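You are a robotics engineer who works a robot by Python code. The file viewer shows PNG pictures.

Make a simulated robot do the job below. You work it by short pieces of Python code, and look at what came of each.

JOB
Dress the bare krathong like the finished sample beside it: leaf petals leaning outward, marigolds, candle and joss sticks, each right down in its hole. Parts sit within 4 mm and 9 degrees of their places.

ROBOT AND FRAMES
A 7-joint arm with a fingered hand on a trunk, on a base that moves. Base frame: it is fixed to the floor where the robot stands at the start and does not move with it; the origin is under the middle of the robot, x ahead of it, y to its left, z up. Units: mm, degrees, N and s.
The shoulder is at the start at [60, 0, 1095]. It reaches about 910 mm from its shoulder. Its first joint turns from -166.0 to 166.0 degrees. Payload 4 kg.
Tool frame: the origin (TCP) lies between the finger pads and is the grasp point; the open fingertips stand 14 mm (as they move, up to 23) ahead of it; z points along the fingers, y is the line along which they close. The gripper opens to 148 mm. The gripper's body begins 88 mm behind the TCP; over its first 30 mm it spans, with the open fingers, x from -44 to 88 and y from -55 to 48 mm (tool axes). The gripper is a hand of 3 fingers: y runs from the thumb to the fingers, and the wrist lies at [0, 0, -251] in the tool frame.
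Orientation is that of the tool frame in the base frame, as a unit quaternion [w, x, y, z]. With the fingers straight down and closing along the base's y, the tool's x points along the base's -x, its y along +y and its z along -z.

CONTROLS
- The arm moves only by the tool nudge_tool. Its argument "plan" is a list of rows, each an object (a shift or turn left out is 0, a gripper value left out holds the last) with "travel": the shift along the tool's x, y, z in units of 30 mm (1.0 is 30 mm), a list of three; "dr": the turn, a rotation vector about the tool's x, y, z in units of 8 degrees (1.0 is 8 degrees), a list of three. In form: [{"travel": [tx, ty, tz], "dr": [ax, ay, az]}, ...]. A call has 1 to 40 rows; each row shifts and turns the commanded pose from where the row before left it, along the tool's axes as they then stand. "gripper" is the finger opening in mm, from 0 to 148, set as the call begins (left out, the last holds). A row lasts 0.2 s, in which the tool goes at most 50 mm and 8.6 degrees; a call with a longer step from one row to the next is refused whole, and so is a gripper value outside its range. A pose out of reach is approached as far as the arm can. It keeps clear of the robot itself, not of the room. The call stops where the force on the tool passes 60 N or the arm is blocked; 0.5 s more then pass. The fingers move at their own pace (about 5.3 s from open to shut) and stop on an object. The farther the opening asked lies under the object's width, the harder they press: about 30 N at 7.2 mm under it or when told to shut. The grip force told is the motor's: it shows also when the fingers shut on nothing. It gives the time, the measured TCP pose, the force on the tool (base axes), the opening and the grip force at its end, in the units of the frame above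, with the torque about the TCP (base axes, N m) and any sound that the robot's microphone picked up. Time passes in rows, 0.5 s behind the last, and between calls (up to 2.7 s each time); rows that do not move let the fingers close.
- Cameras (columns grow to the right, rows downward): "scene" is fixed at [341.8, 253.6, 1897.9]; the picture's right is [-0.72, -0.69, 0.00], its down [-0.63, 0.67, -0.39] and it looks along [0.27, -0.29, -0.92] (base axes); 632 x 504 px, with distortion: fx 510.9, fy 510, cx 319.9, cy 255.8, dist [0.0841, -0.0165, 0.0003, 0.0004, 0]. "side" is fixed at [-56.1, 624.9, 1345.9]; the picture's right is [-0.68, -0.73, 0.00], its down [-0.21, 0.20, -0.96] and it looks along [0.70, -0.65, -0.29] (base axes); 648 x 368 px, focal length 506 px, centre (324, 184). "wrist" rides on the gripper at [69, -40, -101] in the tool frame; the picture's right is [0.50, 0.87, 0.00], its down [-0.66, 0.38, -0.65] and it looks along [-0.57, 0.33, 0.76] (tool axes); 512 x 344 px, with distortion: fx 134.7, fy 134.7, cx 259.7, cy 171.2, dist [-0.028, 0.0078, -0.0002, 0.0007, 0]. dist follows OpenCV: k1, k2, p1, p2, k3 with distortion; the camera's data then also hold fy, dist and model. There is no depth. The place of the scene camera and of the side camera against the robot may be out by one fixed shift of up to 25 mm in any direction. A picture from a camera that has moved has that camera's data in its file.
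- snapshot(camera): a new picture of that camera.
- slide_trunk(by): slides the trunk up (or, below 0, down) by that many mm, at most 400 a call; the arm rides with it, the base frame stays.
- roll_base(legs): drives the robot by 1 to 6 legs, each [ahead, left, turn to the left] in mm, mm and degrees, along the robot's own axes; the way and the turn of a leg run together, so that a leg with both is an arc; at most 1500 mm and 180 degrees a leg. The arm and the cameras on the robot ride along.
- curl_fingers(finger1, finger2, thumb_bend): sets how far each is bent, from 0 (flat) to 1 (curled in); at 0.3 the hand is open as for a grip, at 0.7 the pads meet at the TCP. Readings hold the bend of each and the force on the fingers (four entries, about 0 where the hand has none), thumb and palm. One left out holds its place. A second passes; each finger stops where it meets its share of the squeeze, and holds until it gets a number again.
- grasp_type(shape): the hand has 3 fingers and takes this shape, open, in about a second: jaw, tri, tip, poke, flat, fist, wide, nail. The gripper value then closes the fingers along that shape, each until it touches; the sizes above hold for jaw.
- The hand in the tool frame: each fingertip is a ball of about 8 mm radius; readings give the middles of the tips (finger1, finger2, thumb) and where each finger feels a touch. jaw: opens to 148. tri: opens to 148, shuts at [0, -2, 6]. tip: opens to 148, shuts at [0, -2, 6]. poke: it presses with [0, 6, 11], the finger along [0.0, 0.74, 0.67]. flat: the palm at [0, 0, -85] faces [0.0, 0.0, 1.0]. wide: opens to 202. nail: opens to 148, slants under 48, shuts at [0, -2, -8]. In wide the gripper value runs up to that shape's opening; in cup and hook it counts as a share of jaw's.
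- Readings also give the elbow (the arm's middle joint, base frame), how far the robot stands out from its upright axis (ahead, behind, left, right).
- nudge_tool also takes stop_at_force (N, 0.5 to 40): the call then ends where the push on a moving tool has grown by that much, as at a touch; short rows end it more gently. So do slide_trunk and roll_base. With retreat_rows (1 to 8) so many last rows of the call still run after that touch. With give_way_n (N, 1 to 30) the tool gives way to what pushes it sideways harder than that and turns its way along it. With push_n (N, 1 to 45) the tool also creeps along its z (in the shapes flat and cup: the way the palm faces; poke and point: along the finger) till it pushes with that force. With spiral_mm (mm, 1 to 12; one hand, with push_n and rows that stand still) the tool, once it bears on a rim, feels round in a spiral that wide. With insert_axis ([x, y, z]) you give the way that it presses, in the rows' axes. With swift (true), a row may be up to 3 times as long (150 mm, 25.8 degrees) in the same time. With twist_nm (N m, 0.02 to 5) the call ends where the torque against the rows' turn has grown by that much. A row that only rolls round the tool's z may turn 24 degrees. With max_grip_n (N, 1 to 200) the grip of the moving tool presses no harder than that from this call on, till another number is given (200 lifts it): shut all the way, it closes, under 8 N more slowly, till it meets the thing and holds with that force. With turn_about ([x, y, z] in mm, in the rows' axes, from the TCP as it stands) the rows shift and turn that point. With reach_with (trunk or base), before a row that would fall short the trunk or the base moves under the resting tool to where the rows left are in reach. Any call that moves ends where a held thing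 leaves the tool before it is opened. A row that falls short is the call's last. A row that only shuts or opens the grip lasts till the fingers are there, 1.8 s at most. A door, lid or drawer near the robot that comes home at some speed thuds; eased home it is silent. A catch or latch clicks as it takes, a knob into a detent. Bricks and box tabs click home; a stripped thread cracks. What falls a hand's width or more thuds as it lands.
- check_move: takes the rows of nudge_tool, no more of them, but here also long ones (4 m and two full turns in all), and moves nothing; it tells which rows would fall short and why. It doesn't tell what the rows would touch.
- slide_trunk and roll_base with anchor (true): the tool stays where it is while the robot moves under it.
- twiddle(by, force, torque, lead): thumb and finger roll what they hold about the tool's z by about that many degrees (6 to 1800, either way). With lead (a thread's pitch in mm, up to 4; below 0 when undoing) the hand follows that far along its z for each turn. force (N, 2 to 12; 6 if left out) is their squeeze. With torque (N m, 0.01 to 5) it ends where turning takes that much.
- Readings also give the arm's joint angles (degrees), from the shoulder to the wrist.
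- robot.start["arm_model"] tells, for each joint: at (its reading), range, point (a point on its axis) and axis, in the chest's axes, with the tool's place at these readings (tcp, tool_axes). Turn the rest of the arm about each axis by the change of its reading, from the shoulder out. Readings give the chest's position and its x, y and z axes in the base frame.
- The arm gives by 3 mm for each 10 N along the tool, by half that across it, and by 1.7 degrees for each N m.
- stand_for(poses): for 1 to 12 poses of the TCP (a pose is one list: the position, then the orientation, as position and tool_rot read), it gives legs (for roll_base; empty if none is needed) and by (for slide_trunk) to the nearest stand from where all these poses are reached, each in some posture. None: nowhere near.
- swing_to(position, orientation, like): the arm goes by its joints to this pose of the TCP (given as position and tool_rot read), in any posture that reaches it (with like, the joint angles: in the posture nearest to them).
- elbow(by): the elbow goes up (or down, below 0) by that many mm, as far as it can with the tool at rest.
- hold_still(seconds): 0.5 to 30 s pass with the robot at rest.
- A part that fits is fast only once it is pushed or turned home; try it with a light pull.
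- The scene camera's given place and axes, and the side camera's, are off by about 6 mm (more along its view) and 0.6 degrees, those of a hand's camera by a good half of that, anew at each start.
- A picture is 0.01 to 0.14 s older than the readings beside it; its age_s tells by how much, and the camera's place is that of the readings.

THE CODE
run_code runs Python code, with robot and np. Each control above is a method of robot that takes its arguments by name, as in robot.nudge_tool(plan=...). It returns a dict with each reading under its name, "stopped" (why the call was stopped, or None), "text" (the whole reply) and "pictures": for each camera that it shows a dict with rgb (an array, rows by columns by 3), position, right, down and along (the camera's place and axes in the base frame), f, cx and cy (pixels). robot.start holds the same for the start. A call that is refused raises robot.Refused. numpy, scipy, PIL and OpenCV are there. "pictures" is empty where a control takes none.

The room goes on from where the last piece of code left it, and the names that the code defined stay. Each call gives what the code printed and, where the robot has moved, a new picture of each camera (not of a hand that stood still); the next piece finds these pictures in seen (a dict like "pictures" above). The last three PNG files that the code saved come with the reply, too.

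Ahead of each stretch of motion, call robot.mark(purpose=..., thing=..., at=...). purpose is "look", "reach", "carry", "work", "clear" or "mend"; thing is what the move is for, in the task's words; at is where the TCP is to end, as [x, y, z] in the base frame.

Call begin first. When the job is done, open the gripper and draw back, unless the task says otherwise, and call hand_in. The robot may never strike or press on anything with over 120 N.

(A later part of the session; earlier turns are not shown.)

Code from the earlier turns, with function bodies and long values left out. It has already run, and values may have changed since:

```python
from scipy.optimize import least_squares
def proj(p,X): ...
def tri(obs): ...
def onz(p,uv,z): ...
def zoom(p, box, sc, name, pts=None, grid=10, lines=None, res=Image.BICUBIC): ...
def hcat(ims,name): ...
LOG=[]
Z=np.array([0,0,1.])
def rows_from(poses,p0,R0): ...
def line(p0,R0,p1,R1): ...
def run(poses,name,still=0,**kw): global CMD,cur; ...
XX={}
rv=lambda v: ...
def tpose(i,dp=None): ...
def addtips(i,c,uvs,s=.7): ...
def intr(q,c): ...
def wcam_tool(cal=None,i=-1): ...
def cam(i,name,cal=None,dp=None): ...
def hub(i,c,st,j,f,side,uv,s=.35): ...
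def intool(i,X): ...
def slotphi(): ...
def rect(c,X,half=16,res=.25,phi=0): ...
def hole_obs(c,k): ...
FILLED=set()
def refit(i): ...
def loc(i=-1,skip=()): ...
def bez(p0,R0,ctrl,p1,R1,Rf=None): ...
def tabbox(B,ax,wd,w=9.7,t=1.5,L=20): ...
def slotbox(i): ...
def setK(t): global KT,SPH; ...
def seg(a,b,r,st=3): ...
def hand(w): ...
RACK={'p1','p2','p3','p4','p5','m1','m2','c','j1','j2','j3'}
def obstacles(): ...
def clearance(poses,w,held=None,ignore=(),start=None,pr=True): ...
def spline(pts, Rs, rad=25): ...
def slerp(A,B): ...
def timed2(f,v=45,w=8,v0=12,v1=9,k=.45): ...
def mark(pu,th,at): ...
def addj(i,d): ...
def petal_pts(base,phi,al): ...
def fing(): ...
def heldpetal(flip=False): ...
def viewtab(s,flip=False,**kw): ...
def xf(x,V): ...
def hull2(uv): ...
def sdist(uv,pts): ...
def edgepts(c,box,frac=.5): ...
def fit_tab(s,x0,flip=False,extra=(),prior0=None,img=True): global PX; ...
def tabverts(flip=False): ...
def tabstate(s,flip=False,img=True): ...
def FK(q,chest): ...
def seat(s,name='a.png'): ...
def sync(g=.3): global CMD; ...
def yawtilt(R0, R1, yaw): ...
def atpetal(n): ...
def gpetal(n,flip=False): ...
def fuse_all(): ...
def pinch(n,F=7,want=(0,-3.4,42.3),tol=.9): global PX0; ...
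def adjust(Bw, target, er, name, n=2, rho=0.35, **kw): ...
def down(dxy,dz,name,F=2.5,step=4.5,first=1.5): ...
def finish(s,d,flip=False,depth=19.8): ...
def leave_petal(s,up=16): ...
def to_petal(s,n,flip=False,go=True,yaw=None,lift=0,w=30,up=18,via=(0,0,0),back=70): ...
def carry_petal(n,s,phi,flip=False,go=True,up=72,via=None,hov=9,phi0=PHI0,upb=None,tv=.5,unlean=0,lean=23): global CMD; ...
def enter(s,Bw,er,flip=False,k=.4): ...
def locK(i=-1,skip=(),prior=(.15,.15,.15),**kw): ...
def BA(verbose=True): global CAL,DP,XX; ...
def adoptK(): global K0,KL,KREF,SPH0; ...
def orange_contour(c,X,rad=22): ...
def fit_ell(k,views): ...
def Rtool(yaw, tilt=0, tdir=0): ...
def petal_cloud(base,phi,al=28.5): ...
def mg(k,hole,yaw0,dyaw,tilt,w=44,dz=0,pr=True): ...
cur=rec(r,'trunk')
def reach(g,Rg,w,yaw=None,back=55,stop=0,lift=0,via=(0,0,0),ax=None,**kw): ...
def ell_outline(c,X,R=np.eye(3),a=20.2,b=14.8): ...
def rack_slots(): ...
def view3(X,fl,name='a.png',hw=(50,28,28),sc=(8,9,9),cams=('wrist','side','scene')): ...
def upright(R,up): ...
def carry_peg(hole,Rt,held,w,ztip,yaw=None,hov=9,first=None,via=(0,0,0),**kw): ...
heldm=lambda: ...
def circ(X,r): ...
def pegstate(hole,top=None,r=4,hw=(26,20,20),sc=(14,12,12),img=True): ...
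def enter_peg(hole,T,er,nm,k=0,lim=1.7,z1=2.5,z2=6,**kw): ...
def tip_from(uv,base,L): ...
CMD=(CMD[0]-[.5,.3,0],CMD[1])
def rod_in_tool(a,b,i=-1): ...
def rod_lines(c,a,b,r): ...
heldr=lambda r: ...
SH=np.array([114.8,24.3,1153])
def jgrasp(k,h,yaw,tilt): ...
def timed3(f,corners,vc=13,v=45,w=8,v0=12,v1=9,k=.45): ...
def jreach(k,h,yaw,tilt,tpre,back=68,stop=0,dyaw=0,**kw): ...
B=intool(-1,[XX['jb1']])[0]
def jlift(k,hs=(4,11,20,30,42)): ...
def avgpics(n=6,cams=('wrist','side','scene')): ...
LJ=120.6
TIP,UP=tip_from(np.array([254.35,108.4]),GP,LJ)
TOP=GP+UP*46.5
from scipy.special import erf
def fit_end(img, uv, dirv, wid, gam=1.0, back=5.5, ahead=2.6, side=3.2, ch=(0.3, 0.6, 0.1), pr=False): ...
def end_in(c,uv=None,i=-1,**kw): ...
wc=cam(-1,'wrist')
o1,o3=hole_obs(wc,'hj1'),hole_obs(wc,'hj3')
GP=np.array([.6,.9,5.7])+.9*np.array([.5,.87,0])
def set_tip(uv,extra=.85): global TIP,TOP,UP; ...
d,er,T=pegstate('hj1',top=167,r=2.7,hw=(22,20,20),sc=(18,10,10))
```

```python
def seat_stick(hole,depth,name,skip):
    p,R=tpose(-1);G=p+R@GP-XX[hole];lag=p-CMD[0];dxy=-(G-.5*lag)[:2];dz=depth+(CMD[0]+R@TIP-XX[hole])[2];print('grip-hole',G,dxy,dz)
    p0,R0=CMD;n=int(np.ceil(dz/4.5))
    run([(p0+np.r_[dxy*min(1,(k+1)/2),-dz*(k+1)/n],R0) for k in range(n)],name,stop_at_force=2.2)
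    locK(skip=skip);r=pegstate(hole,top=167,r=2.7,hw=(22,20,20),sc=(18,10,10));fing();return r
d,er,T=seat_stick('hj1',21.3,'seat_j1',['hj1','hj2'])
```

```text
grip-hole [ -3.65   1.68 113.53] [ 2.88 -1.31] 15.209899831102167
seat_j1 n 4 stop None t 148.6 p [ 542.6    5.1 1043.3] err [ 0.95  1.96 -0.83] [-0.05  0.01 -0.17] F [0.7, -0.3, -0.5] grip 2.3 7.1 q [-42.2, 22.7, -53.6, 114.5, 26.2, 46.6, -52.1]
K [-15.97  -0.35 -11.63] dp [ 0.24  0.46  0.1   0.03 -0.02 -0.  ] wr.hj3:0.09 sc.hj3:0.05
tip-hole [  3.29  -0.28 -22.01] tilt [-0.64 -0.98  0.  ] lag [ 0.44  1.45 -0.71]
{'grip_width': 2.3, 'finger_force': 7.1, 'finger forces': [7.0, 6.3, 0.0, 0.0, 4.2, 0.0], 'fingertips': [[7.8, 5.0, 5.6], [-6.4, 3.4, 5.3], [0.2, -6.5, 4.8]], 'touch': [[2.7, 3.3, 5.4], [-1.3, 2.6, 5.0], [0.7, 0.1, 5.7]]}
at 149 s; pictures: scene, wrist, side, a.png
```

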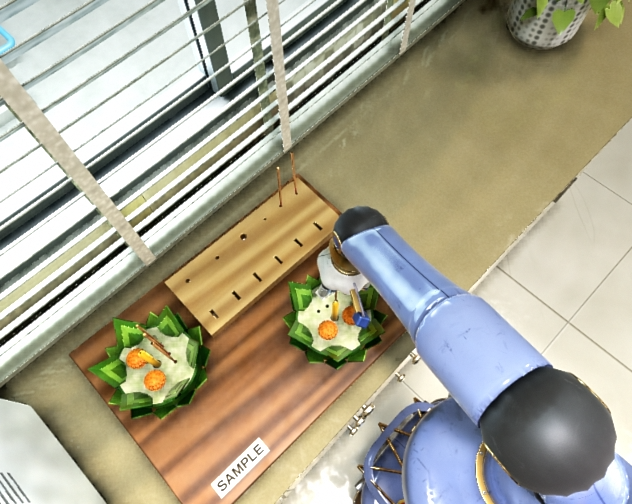

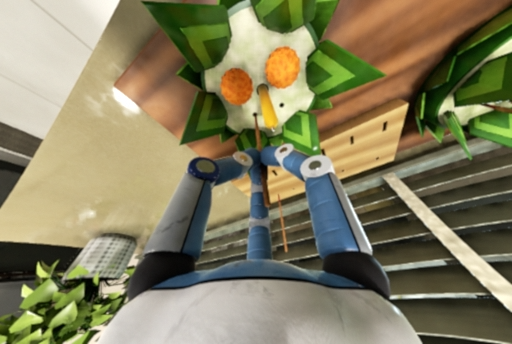

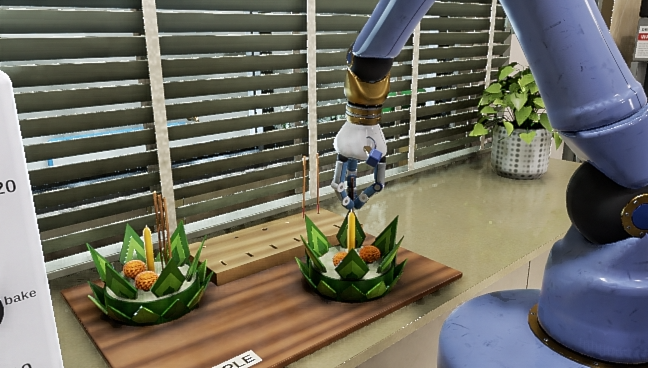

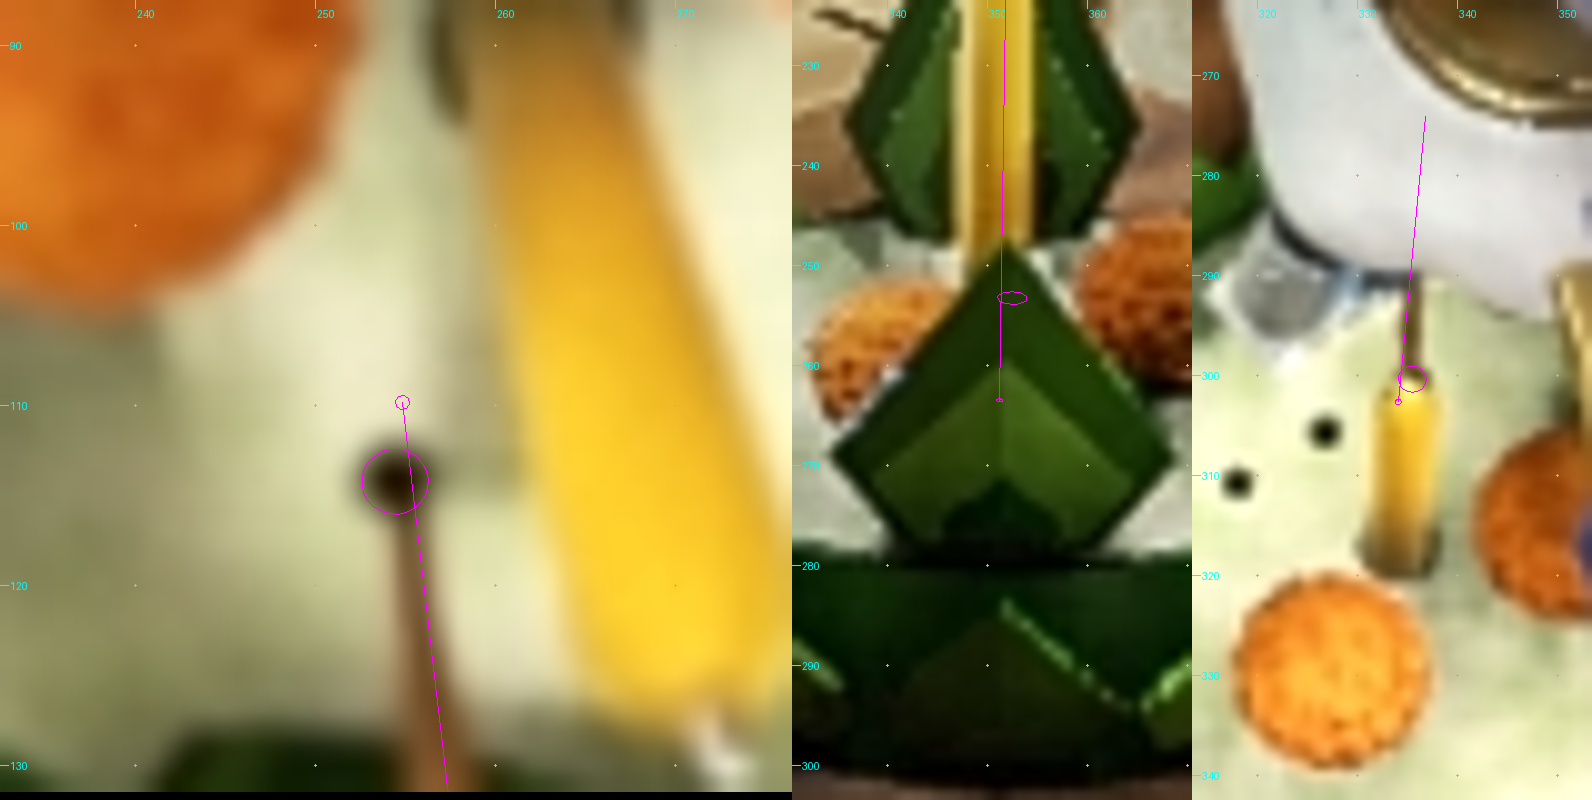

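```python
def release_stick(hole,nm,w=25,hs=(7,20,36,52,66),shift=(0,0,0)):
    sync();p0,R0=CMD
    up=[(p0+Z*h+np.array(shift)*min(1,h/20),R0) for h in hs]
    FILLED.add(hole);clearance(up,w)
    mark('clear','joss stick',up[-1][0])
    run([],'open_'+nm,still=2,gripper=w);fing()
    if cur['grip_width']>w-5 and max(cur['finger forces'])<.6:
        run(up,'back_'+nm)
        view3(XX[hole]+Z*90,lambda c:rod_lines(c,XX[hole],XX[hole]+Z*145,2),hw=(45,35,35),sc=(8,8,9))
release_stick('hj1','j1')
```

```text
clear 5 {'hc': (11.2, 0), 'hj1': (8.9, 1)}
open_j1 n 2 stop None t 150.2 p [ 542.6    5.1 1043.4] err [ 0.82  1.53 -0.51] [-0.06 -0.22 -0.2 ] F [-0.6, -0.1, 0.7] grip 25.4 0.1 q [-42.3, 22.7, -53.6, 114.5, 26.2, 46.6, -52.1]
{'grip_width': 25.4, 'finger_force': 0.1, 'finger forces': [0.0, 0.0, 0.1, 0.0, 0.1, 0.1], 'fingertips': [[17.1, 9.9, 4.7], [-18.5, 9.6, 6.4], [-0.2, -20.0, 6.4]], 'touch': None}
back_j1 n 5 stop None t 151.7 p [ 542.     4.1 1109.8] err [ 0.22  0.53 -0.11] [ 0.05 -0.02 -0.03] F [0.7, 0.5, 0.6] grip 25.4 0.1 q [-48.3, 16.6, -59.7, 108.6, 18.2, 56.2, -45.5]
at 152 s; pictures: scene, wrist, side, a.png
```

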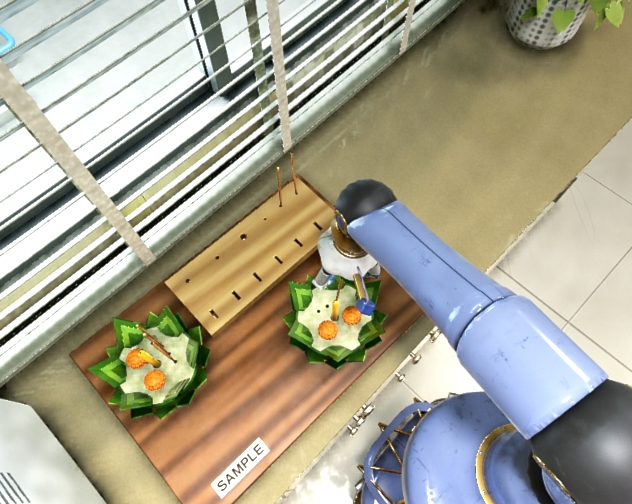

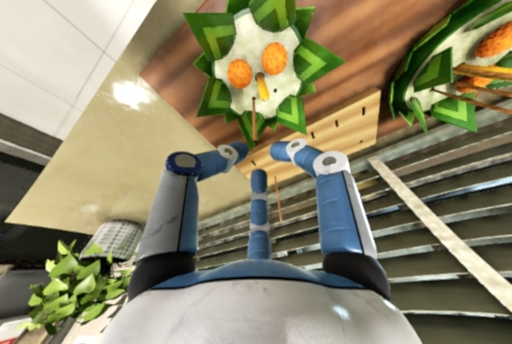

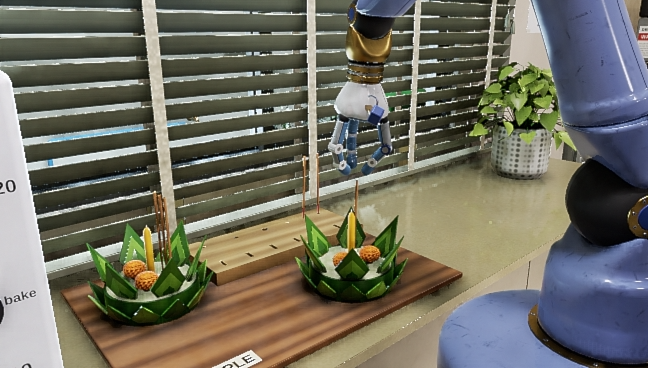

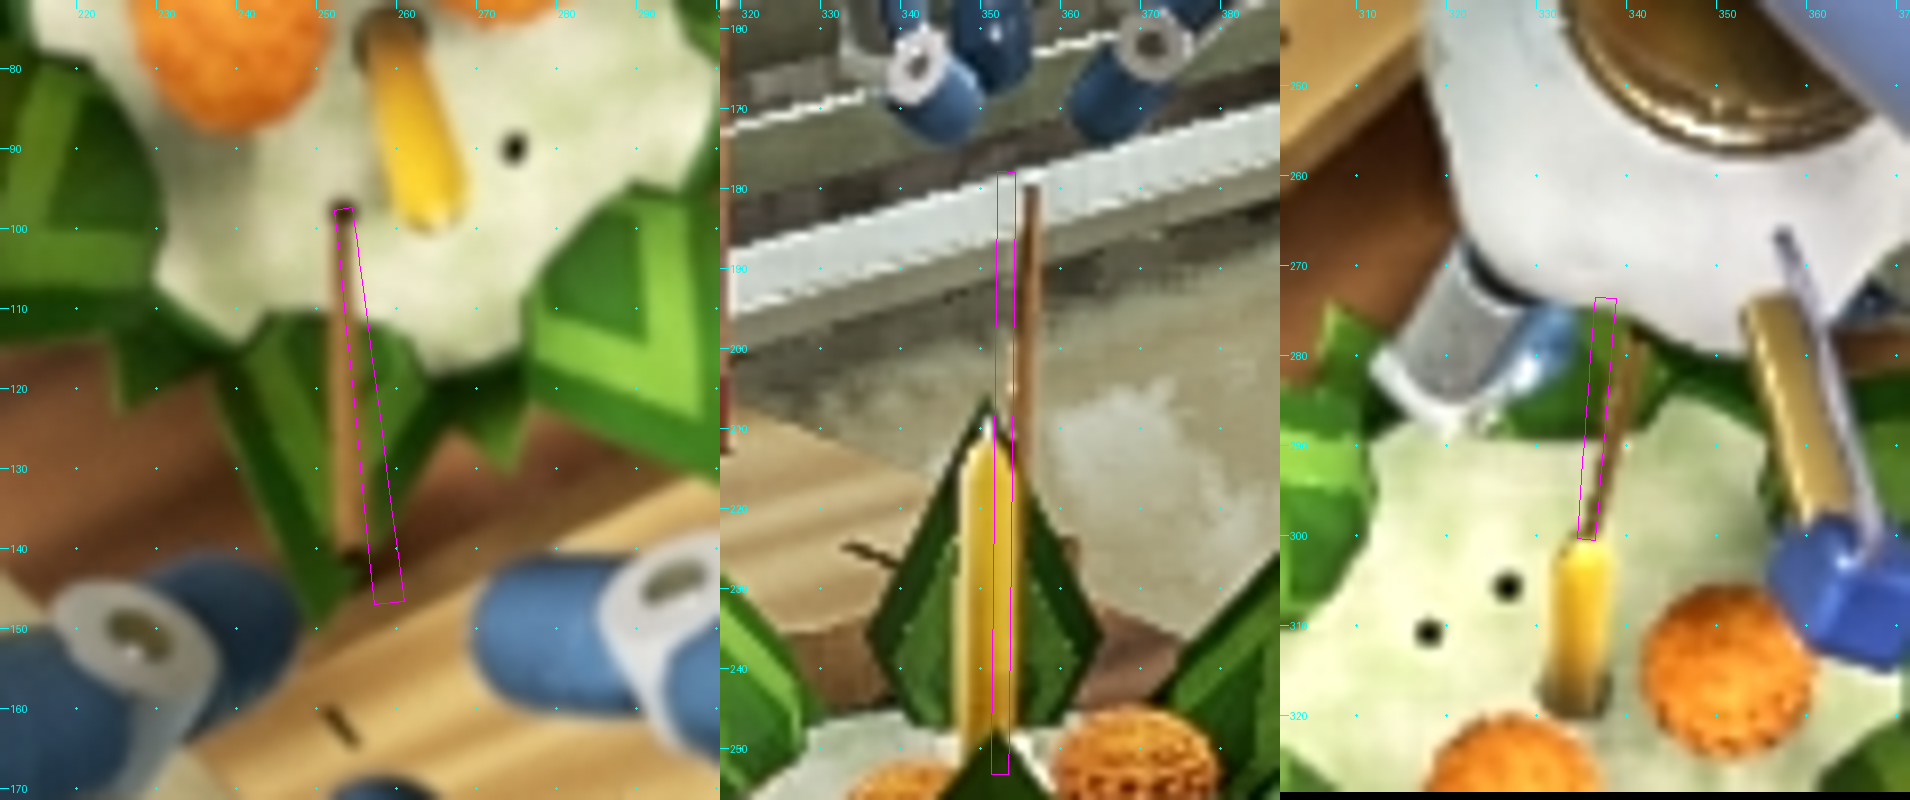

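```python
locK(skip=['hj2'])
Tw,res=tri([(cam(-1,'wrist'),np.array([253.8,139.8])),(cam(-1,'side'),np.array([356.5,179.7]))]);v=Tw-XX['hj1'];print(Tw,res,v,np.degrees(np.arctan2(np.linalg.norm(v[:2]),v[2])))
JT={'hj1':Tw}
print([XX[k] for k in('sj1','sj2','sj3')])
_obst=obstacles
def obstacles():
    O=_obst()
    for k,t in JT.items():O[k]=seg(XX[k],t,2)
    return O
sync()
path,g,Rg=jreach('2',97,-63,6.2,11,stop=12)
t=robot.check_move(plan=rows_from(path+[(g,Rg)],*CMD))['text'];print(t)
for p,R in path:print(p)
view3(XX['jb2']+Z*70,lambda c:sum([rod_lines(c,XX['jb'+k],XX['jt'+k],2) for k in '23'],[]),hw=(35,35,35),sc=(9,9,9))
```

```text
K [-15.93  -0.35 -11.64] dp [-0.42  0.52 -0.13  0.05  0.05  0.01] wr.hj3:0.13 sc.hj3:0.08
[ 532.86    6.29 1083.28] [array([0.72, 0.25]), array([0.43, 0.11])] [ -9.84   1.13 143.97] 3.934886100442794
[array([ 718.61,  292.84, 1084.58]), array([ 698.82,  294.01, 1083.93]), array([ 678.46,  294.62, 1083.73])]
wrist dist [467. 502. 538. 573. 603. 623. 636. 644. 650. 652. 654. 655.]
clear 12 {'j3': (23.2, 10), 'j2': (10.2, 9), 'hj1': (13.7, 0)}
every row is in reach
fingertips at the last pose, as now bent (base frame): [[778.0, -58.0, 1023.0], [794.0, -89.0, 1024.0], [759.0, -87.0, 1020.0]]
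[ 567.34   -5.71 1110.86]
[ 607.29  -20.19 1112.21]
[ 647.92  -34.92 1111.86]
[ 688.45  -49.61 1108.78]
[ 722.39  -61.91 1104.15]
[ 745.46  -70.28 1100.64]
[ 761.14  -75.95 1098.  ]
[ 770.96  -79.28 1091.15]
[ 774.4   -80.   1078.46]
[ 774.67  -79.35 1061.16]
[ 774.87  -78.88 1048.52]
[ 774.99  -78.57 1040.32]
at 152 s; pictures: scene, wrist, side, a.png
```

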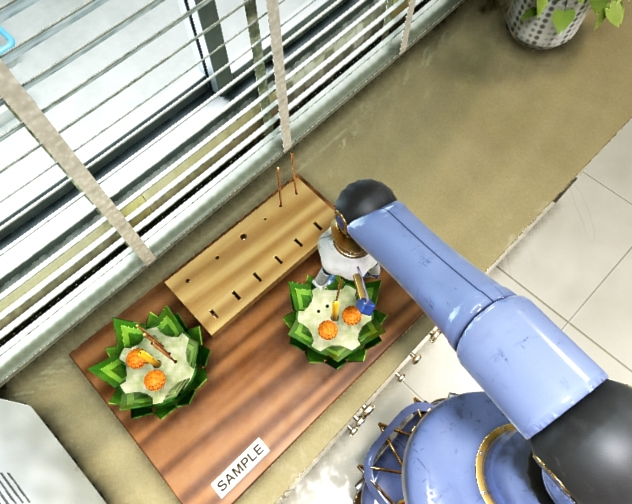

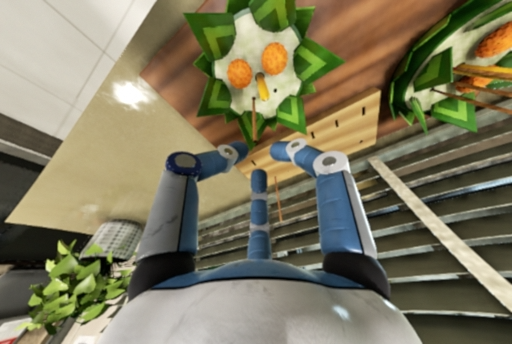

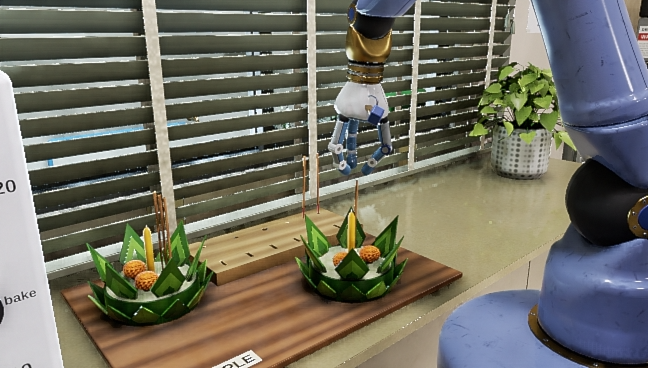

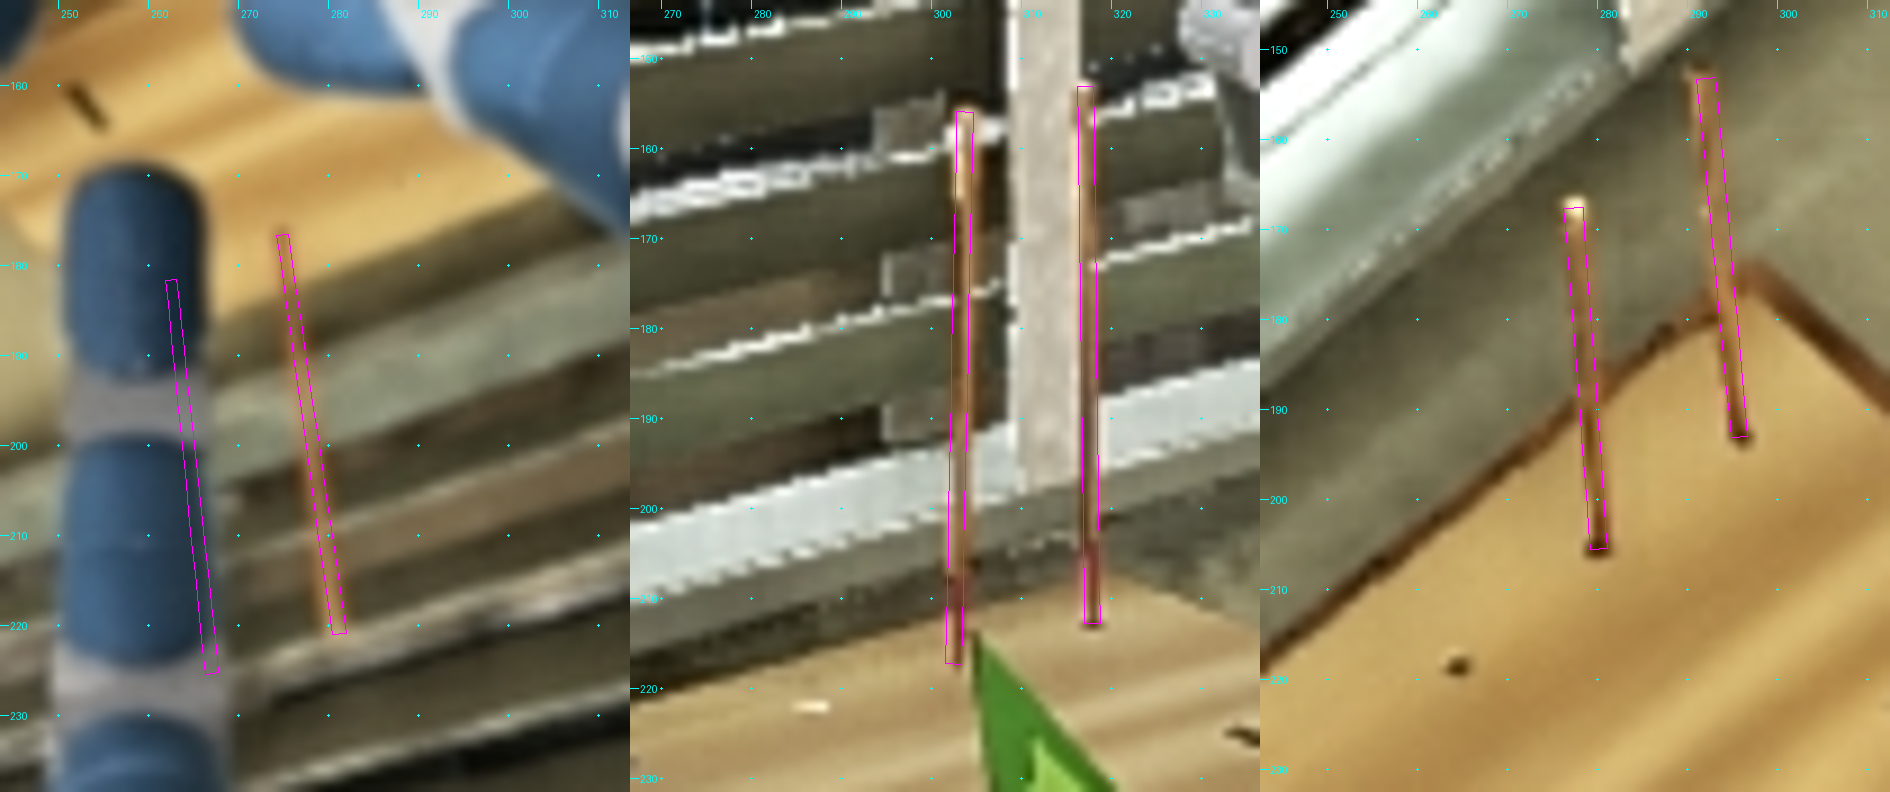

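```python
path,g,Rg=jreach('2',97,-63,7.5,11,stop=12)
t=robot.check_move(plan=rows_from(path+[(g,Rg)],*CMD))['text'];print(t)
if t.startswith('every row'):
    mark('reach','joss stick',g)
    run(path,'pre_j2')
    print('rod in tool',rod_in_tool(XX['jb2'],XX['jt2']))
    view3(XX['jb2']+Z*95,lambda c:sum([rod_lines(c,XX['jb'+k],XX['jt'+k],2) for k in '23'],[]),hw=(45,35,35),sc=(8,9,9))
```

```text
wrist dist [467. 502. 538. 573. 602. 623. 636. 644. 648. 649. 649. 650.]
clear 12 {'j3': (23.0, 10), 'j2': (10.2, 9), 'hj1': (13.7, 0)}
every row is in reach
fingertips at the last pose, as now bent (base frame): [[778.0, -58.0, 1023.0], [794.0, -89.0, 1024.0], [759.0, -87.0, 1020.0]]
pre_j2 n 12 stop None t 154.4 p [ 777.6  -77.4 1038.8] err [ 2.74  1.15 -1.5 ] [-0.06 -0.05  0.04] F [0.0, 0.4, 0.0] grip 25.4 0.0 q [-2.9, 65.2, -42.5, 34.7, 39.3, 80.4, -47.0]
rod in tool [ 0.49 -2.49  6.  ]
at 154 s; pictures: scene, wrist, side, a.png
```

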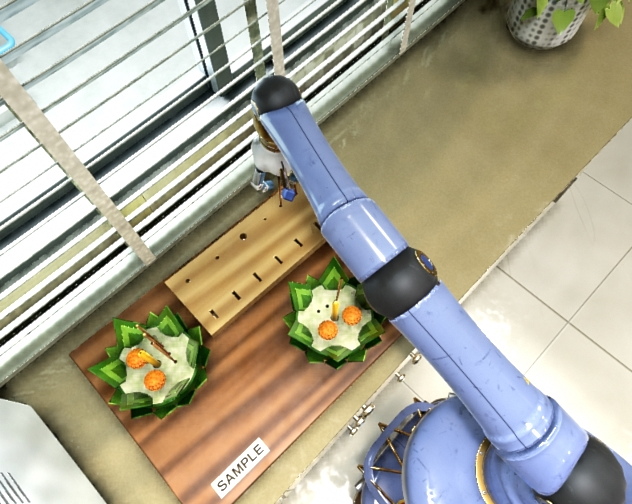

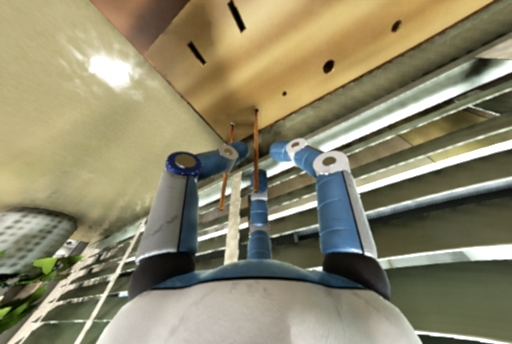

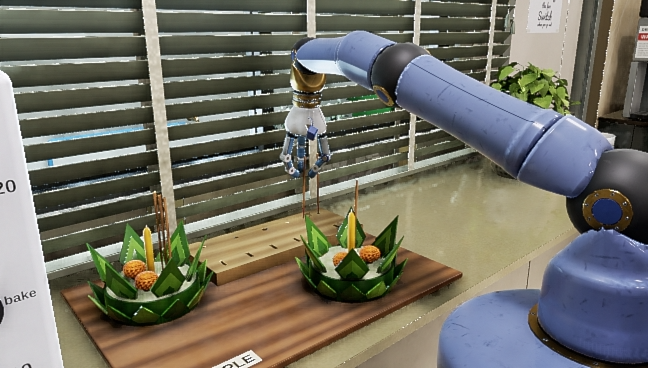

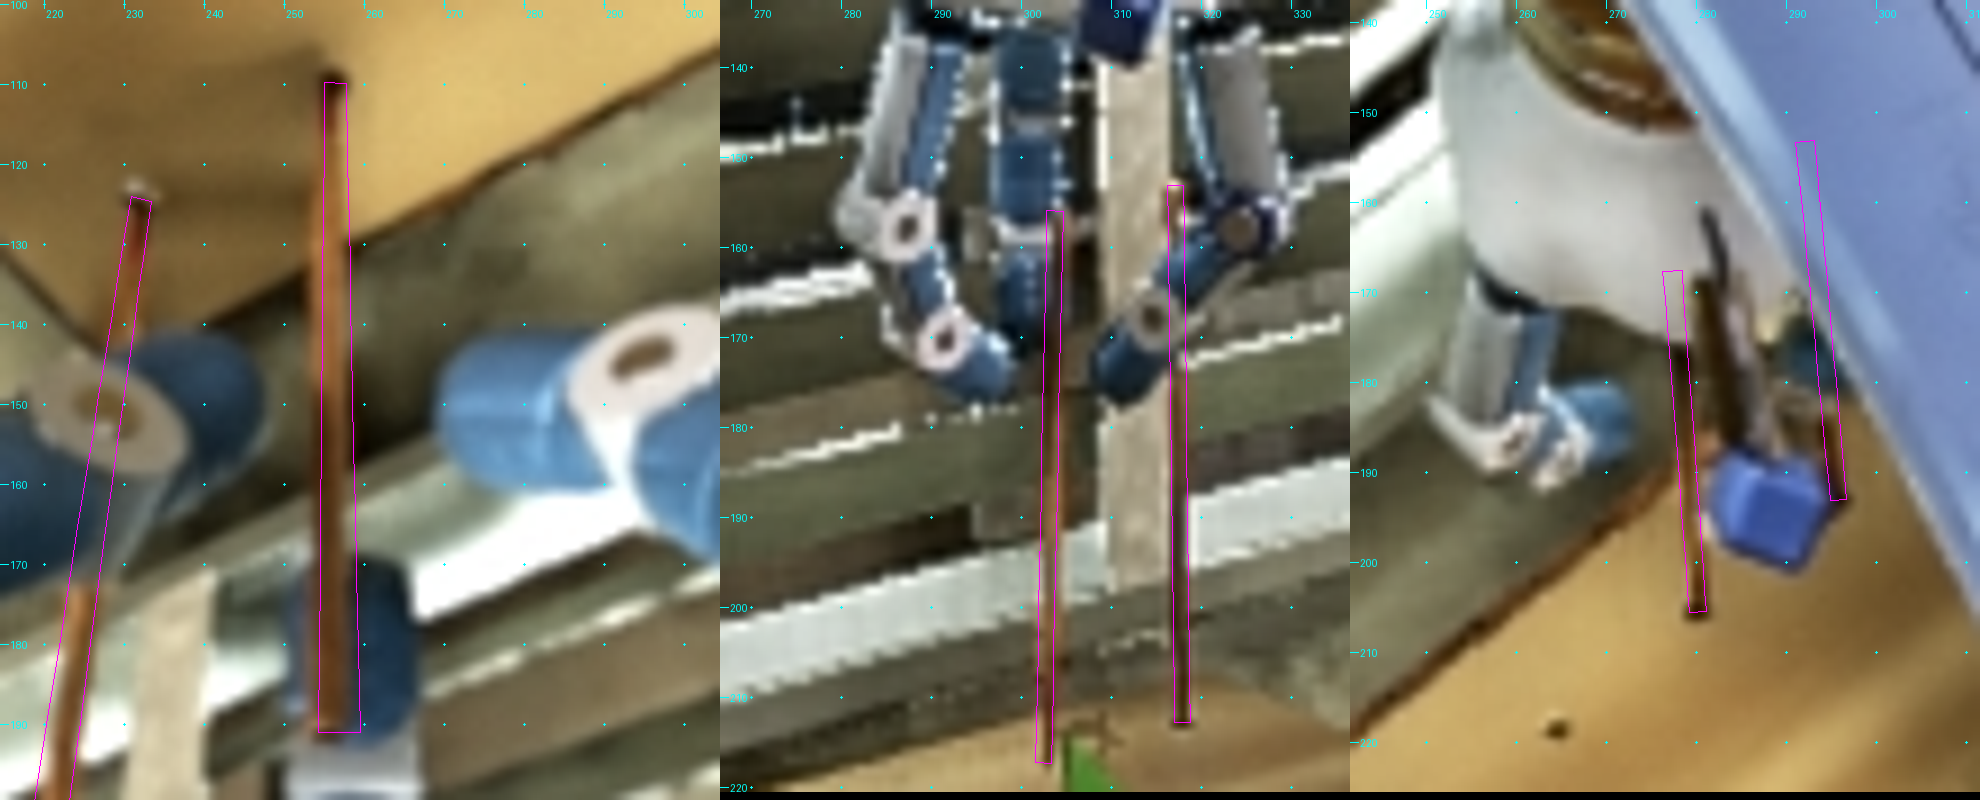

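```python
off=np.array([-.5,-.85,0]);XX['jt2']=XX['jt2']+off*1.15;XX['jb2']=XX['jb2']+off*.6
def grip_stick(k,g,Rg):
    p,R=tpose(-1);lag=p-CMD[0];print(lag)
    f=line(*CMD,g-.6*lag*[1,1,0],Rg)
    run([f(.6),f(1)],'at_j'+k)
    e=rod_in_tool(XX['jb'+k],XX['jt'+k]);print('rod in tool',e)
    if np.linalg.norm(e[:2])<2.1:
        run([],'shut_j'+k,still=3,gripper=0,max_grip_n=7);fing()
    view3(XX['jb'+k]+Z*100,lambda c:rod_lines(c,XX['jb'+k],XX['jt'+k],2),hw=(45,35,35),sc=(7,9,9))
grip_stick('2',g+off,Rg)
```

```text
[ 2.43  0.77 -1.31]
at_j2 n 2 stop None t 155.1 p [ 774.5  -77.5 1028.4] err [1.42 1.91 0.09] [-0.13 -0.15  0.14] F [0.2, -0.1, 0.8] grip 25.4 0.1 q [-4.2, 64.4, -42.3, 39.0, 39.2, 77.7, -48.4]
rod in tool [-0.75 -0.36  6.  ]
shut_j2 n 3 stop None t 156.9 p [ 774.7  -77.6 1028.3] err [ 1.62  1.81 -0.01] [-0.13 -0.15  0.14] F [-1.0, 0.0, -0.3] grip 3.6 7.1 q [-4.2, 64.5, -42.3, 38.9, 39.2, 77.7, -48.3]
{'grip_width': 3.6, 'finger_force': 7.1, 'finger forces': [6.0, 5.1, 0.0, 0.0, 5.9, 0.1], 'fingertips': [[7.9, 5.2, 4.4], [-6.0, 4.1, 5.2], [0.4, -8.1, 5.3]], 'touch': [[2.3, 0.8, 4.7], [-1.5, 1.2, 3.9], [0.6, -1.3, 5.5]]}
at 157 s; pictures: scene, wrist, side, a.png
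```

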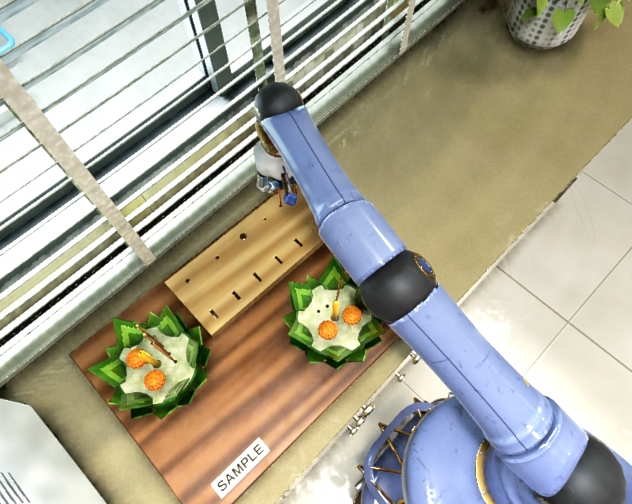

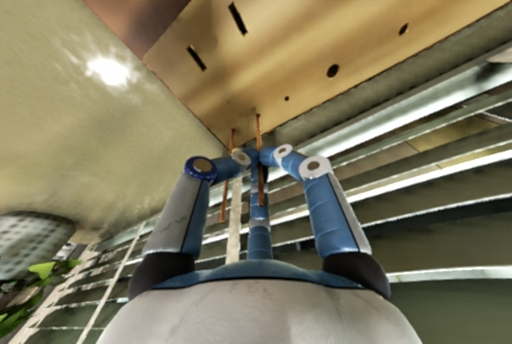

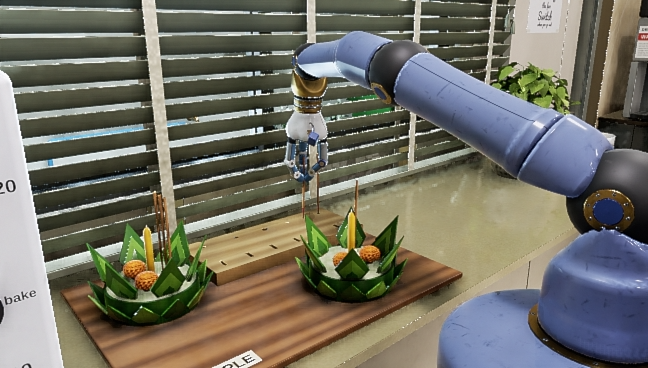

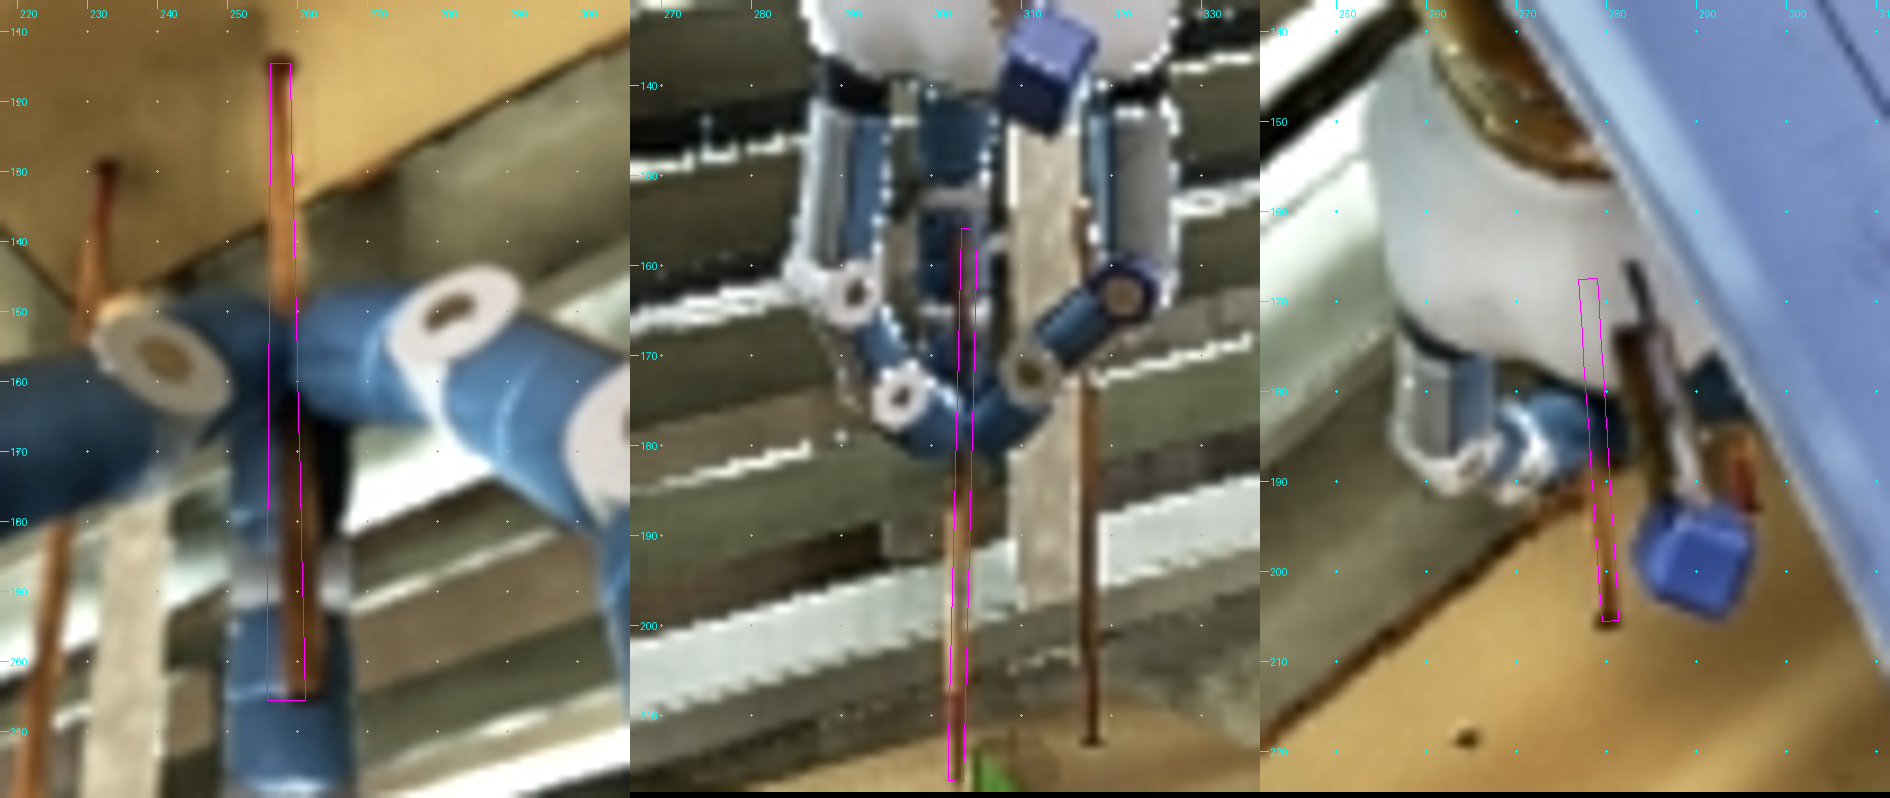

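```python
def lift_stick(k,hole,yaw,gp,hs=(4,11,20,30,42),want=(-.012,0,1)):
    global B,GP,UP,TOP,TIP
    B=intool(-1,[XX['jb'+k]])[0];GP=np.array(gp);UP=(GP-B)/np.linalg.norm(GP-B);TOP=B+UP*143.5;TIP=B-UP*23.2
    p,R=tpose(-1);u=R@UP;print('lean',u*100,'L',np.linalg.norm(GP-TIP),proj(wcam_tool(),[TOP,TIP,B]))
    lag=p-CMD[0];up=[];piv=p+R@(B-UP*10)
    for n,h in enumerate(hs):
        s=min(1,(n+1)/3);D=rv(np.degrees(np.cross(u,want))*s)
        up.append((piv+D@(p-piv)+np.array(want)*h-lag*(1-.7*s),D@CMD[1]))
    print('wrist dist',np.round([np.linalg.norm(p-251*R[:,2]-SH) for p,R in up]))
    t=robot.check_move(plan=rows_from(up,*CMD))['text'];print(t)
    if not t.startswith('every row'):return
    mark('carry','joss stick',XX[hole]-Z*22-upright(Rtool(yaw),UP)@TIP)
    run(up,'lift_j'+k);fing();RACK.discard('j'+k)
    p,R=tpose(-1)
    view3(p+R@TIP,lambda c:rod_lines(c,p+R@TIP,p+R@TOP,1.5),hw=(14,14,14),sc=(22,22,22))
lift_stick('2','hj2',-60,(.6,.5,5.3))
```

```text
lean [-1.49 -2.44 99.96] L 120.22171243282608 [[261.38 204.76]
 [257.27 107.8 ]
 [257.55 114.51]]
wrist dist [647. 648. 650. 652. 655.]
every row is in reach
fingertips at the last pose, as now bent (base frame): [[776.0, -66.0, 1064.0], [782.0, -79.0, 1065.0], [768.0, -79.0, 1064.0]]
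lift_j2 n 5 stop None t 158.4 p [ 775.8  -74.3 1069.1] err [ 1.76  1.46 -0.82] [ 0.18  0.09 -0.02] F [1.0, 0.6, -0.5] grip 3.6 6.9 q [-2.0, 64.6, -42.5, 29.3, 37.6, 85.3, -44.5]
{'grip_width': 3.6, 'finger_force': 6.9, 'finger forces': [6.0, 5.2, 0.0, 0.0, 5.8, 0.0], 'fingertips': [[7.9, 5.2, 4.4], [-6.1, 2.6, 4.6], [0.4, -8.1, 5.3]], 'touch': [[2.6, 0.7, 4.8], [-0.2, 1.4, 4.0], [0.5, -2.8, 4.8]]}
at 158 s; pictures: scene, wrist, side, a.png
```

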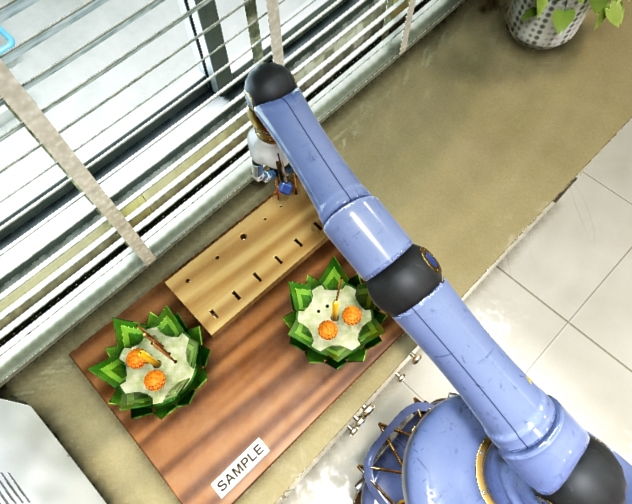

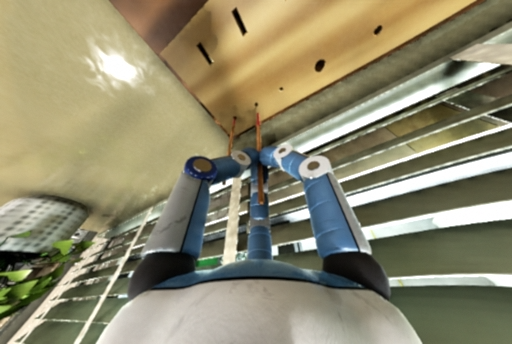

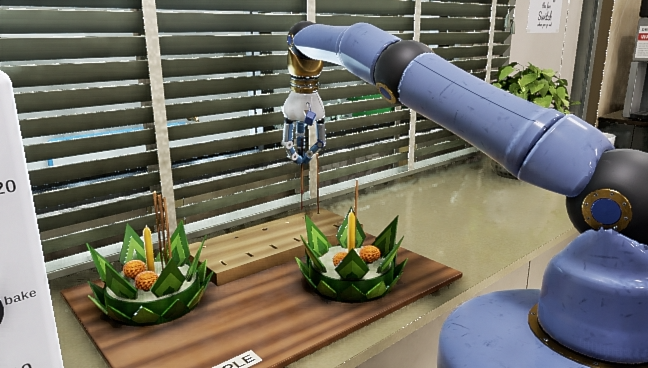

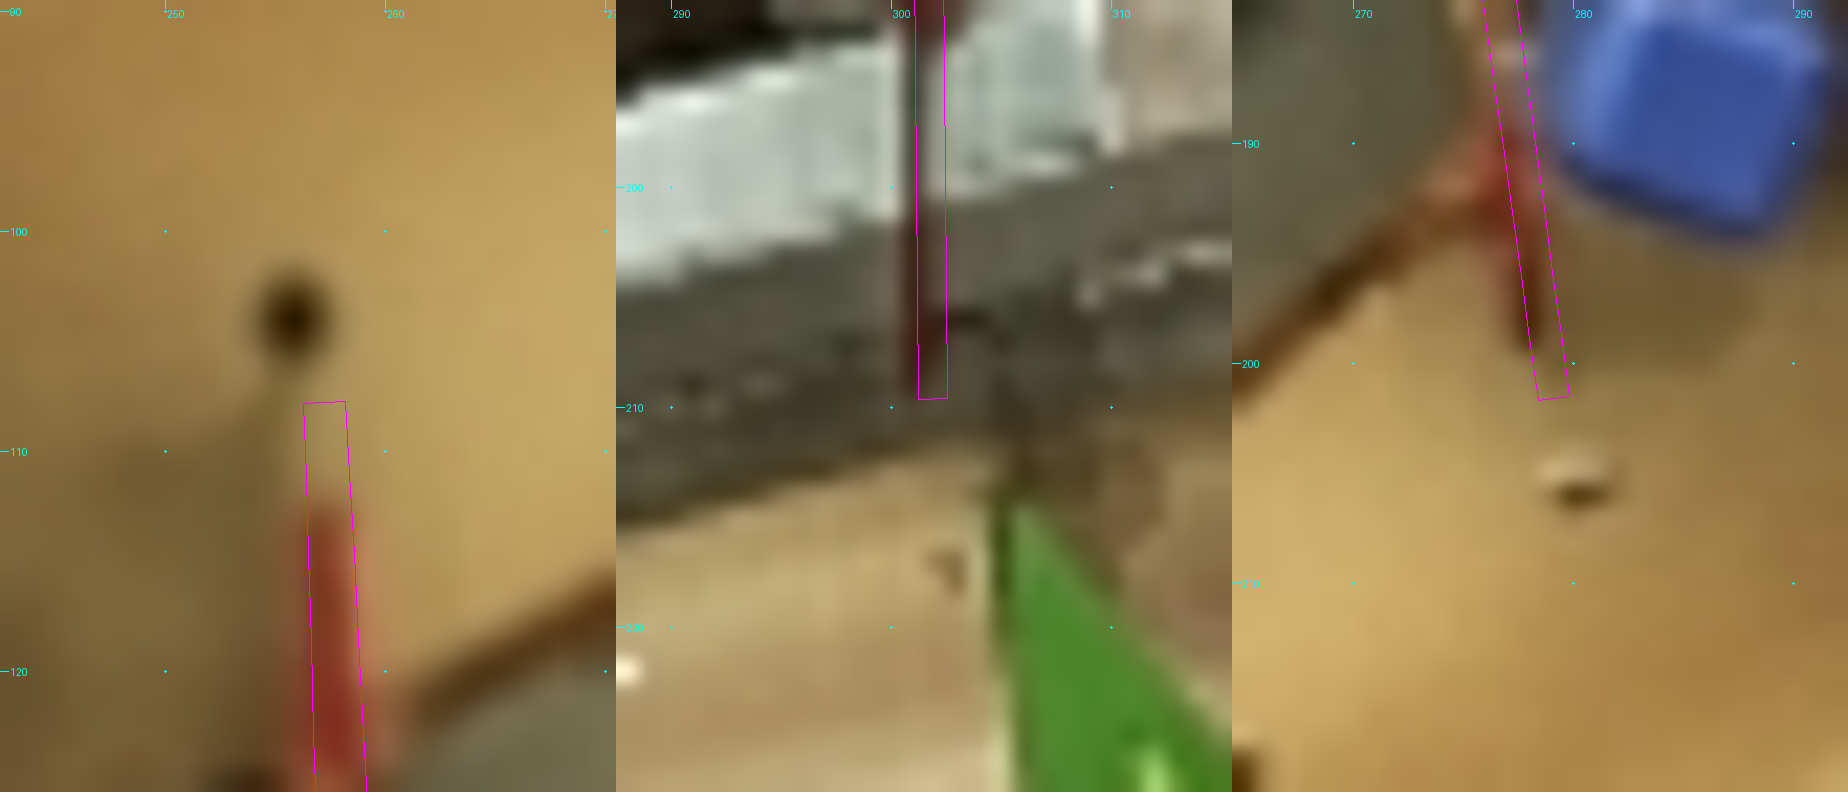

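```python
cs={c:cam(-1,c) for c in('wrist','side','scene')}
a=end_in('wrist',(257.4,112.3));b=end_in('scene',(278.1,199.4),back=4)
Tw,res=tri([(cs['wrist'],a),(cs['side'],np.array([301.3,209.2])),(cs['scene'],b)]);print(Tw,res)
t_=intool(-1,[Tw])[0];print(t_,TIP,np.linalg.norm(t_-GP))
s=robot.snapshot(camera='wrist')['pictures']['wrist']['rgb'];fit_end(s,a,(0,1),1.9,pr=True)
LJ=120.4;set_tip(a);print(TIP,UP)
sync()
for yaw in(-40,-50,-55,-60,-65,-70,-75,-80,-90):
    R1=upright(Rtool(yaw),UP);e=(XX['hj2']-Z*22-R1@TIP,R1);e0=(e[0]+Z*70,R1)
    out=[]
    for h in(22,3):
        C=e[0]+Z*(22+h)+R1@wcam_tool()['position']
        for k in('hj2','hj3'):
            v=C-XX[k];P_=XX[k]+np.linspace(0,1,200)[:,None]*v;P_=P_[P_[:,2]<1034];out.append(round(float(np.linalg.norm((P_-XX['hc'])[:,:2],axis=1).min()),1))
    print(yaw,clearance([e],1,start=e0,pr=False),clearance([e],22,start=e0,pr=False),'ray-candle',out)
```

```text
[257.11 112.7 ] sig 0.46 c 0.17 bg 0.48 rms 0.012
   [278.22 199.59] sig 0.52 c 0.26 bg 0.46 rms 0.022
[783.66 -77.21 942.54] [array([ 0.37, -0.65]), array([0.07, 0.08]), array([ 0.1 , -0.57])]
[  5.79  -5.61 127.32] [ 11.97  -9.42 124.57] 122.2792918792387
   [257.25 112.7 ] sig 0.46 c 0.18 bg 0.51 rms 0.014
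az [ 0.86 -0.51 -0.  ] top px [[261.6  202.36]]
[  4.4   -5.45 125.55] [-0.03  0.05 -1.  ]
-40 {'hc': (10.4, 0), 'hj1': (-9.6, 0)} {'hc': (9.5, 0), 'hj1': (-8.7, 0)} ray-candle [3.2, 9.5, 3.2, 9.5]
-50 {'hc': (10.7, 0), 'hj1': (-6.4, 0)} {'hc': (10.0, 0), 'hj1': (-5.5, 0)} ray-candle [1.5, 14.7, 1.5, 14.7]
-55 {'hc': (9.8, 0), 'hj1': (-4.5, 0)} {'hc': (8.4, 0), 'hj1': (-3.7, 0)} ray-candle [3.8, 17.2, 3.8, 17.2]
-60 {'hc': (8.8, 0), 'hj1': (-2.6, 0)} {'hc': (6.8, 0), 'hj1': (-1.8, 0)} ray-candle [6.1, 19.6, 6.1, 19.6]
-65 {'hc': (7.7, 0), 'hj1': (-0.5, 0)} {'hc': (5.1, 0), 'hj1': (0.1, 0)} ray-candle [8.4, 21.9, 8.4, 21.9]
-70 {'hc': (6.7, 0), 'hj1': (1.5, 0)} {'hc': (3.5, 0), 'hj1': (1.8, 0)} ray-candle [10.6, 24.1, 10.6, 24.1]
-75 {'hc': (5.7, 0), 'hj1': (3.5, 0)} {'hc': (1.9, 0), 'hj1': (3.5, 0)} ray-candle [12.7, 26.2, 12.7, 26.2]
-80 {'hc': (4.7, 0), 'hj1': (5.1, 0)} {'hc': (0.4, 0), 'hj1': (5.2, 0)} ray-candle [14.7, 28.0, 14.7, 28.0]
-90 {'hc': (3.1, 0), 'hj1': (7.9, 0)} {'hc': (-2.5, 0), 'hj1': (8.5, 0)} ray-candle [18.4, 31.1, 18.4, 31.1]
at 158 s; pictures: none, as the robot has not moved
```

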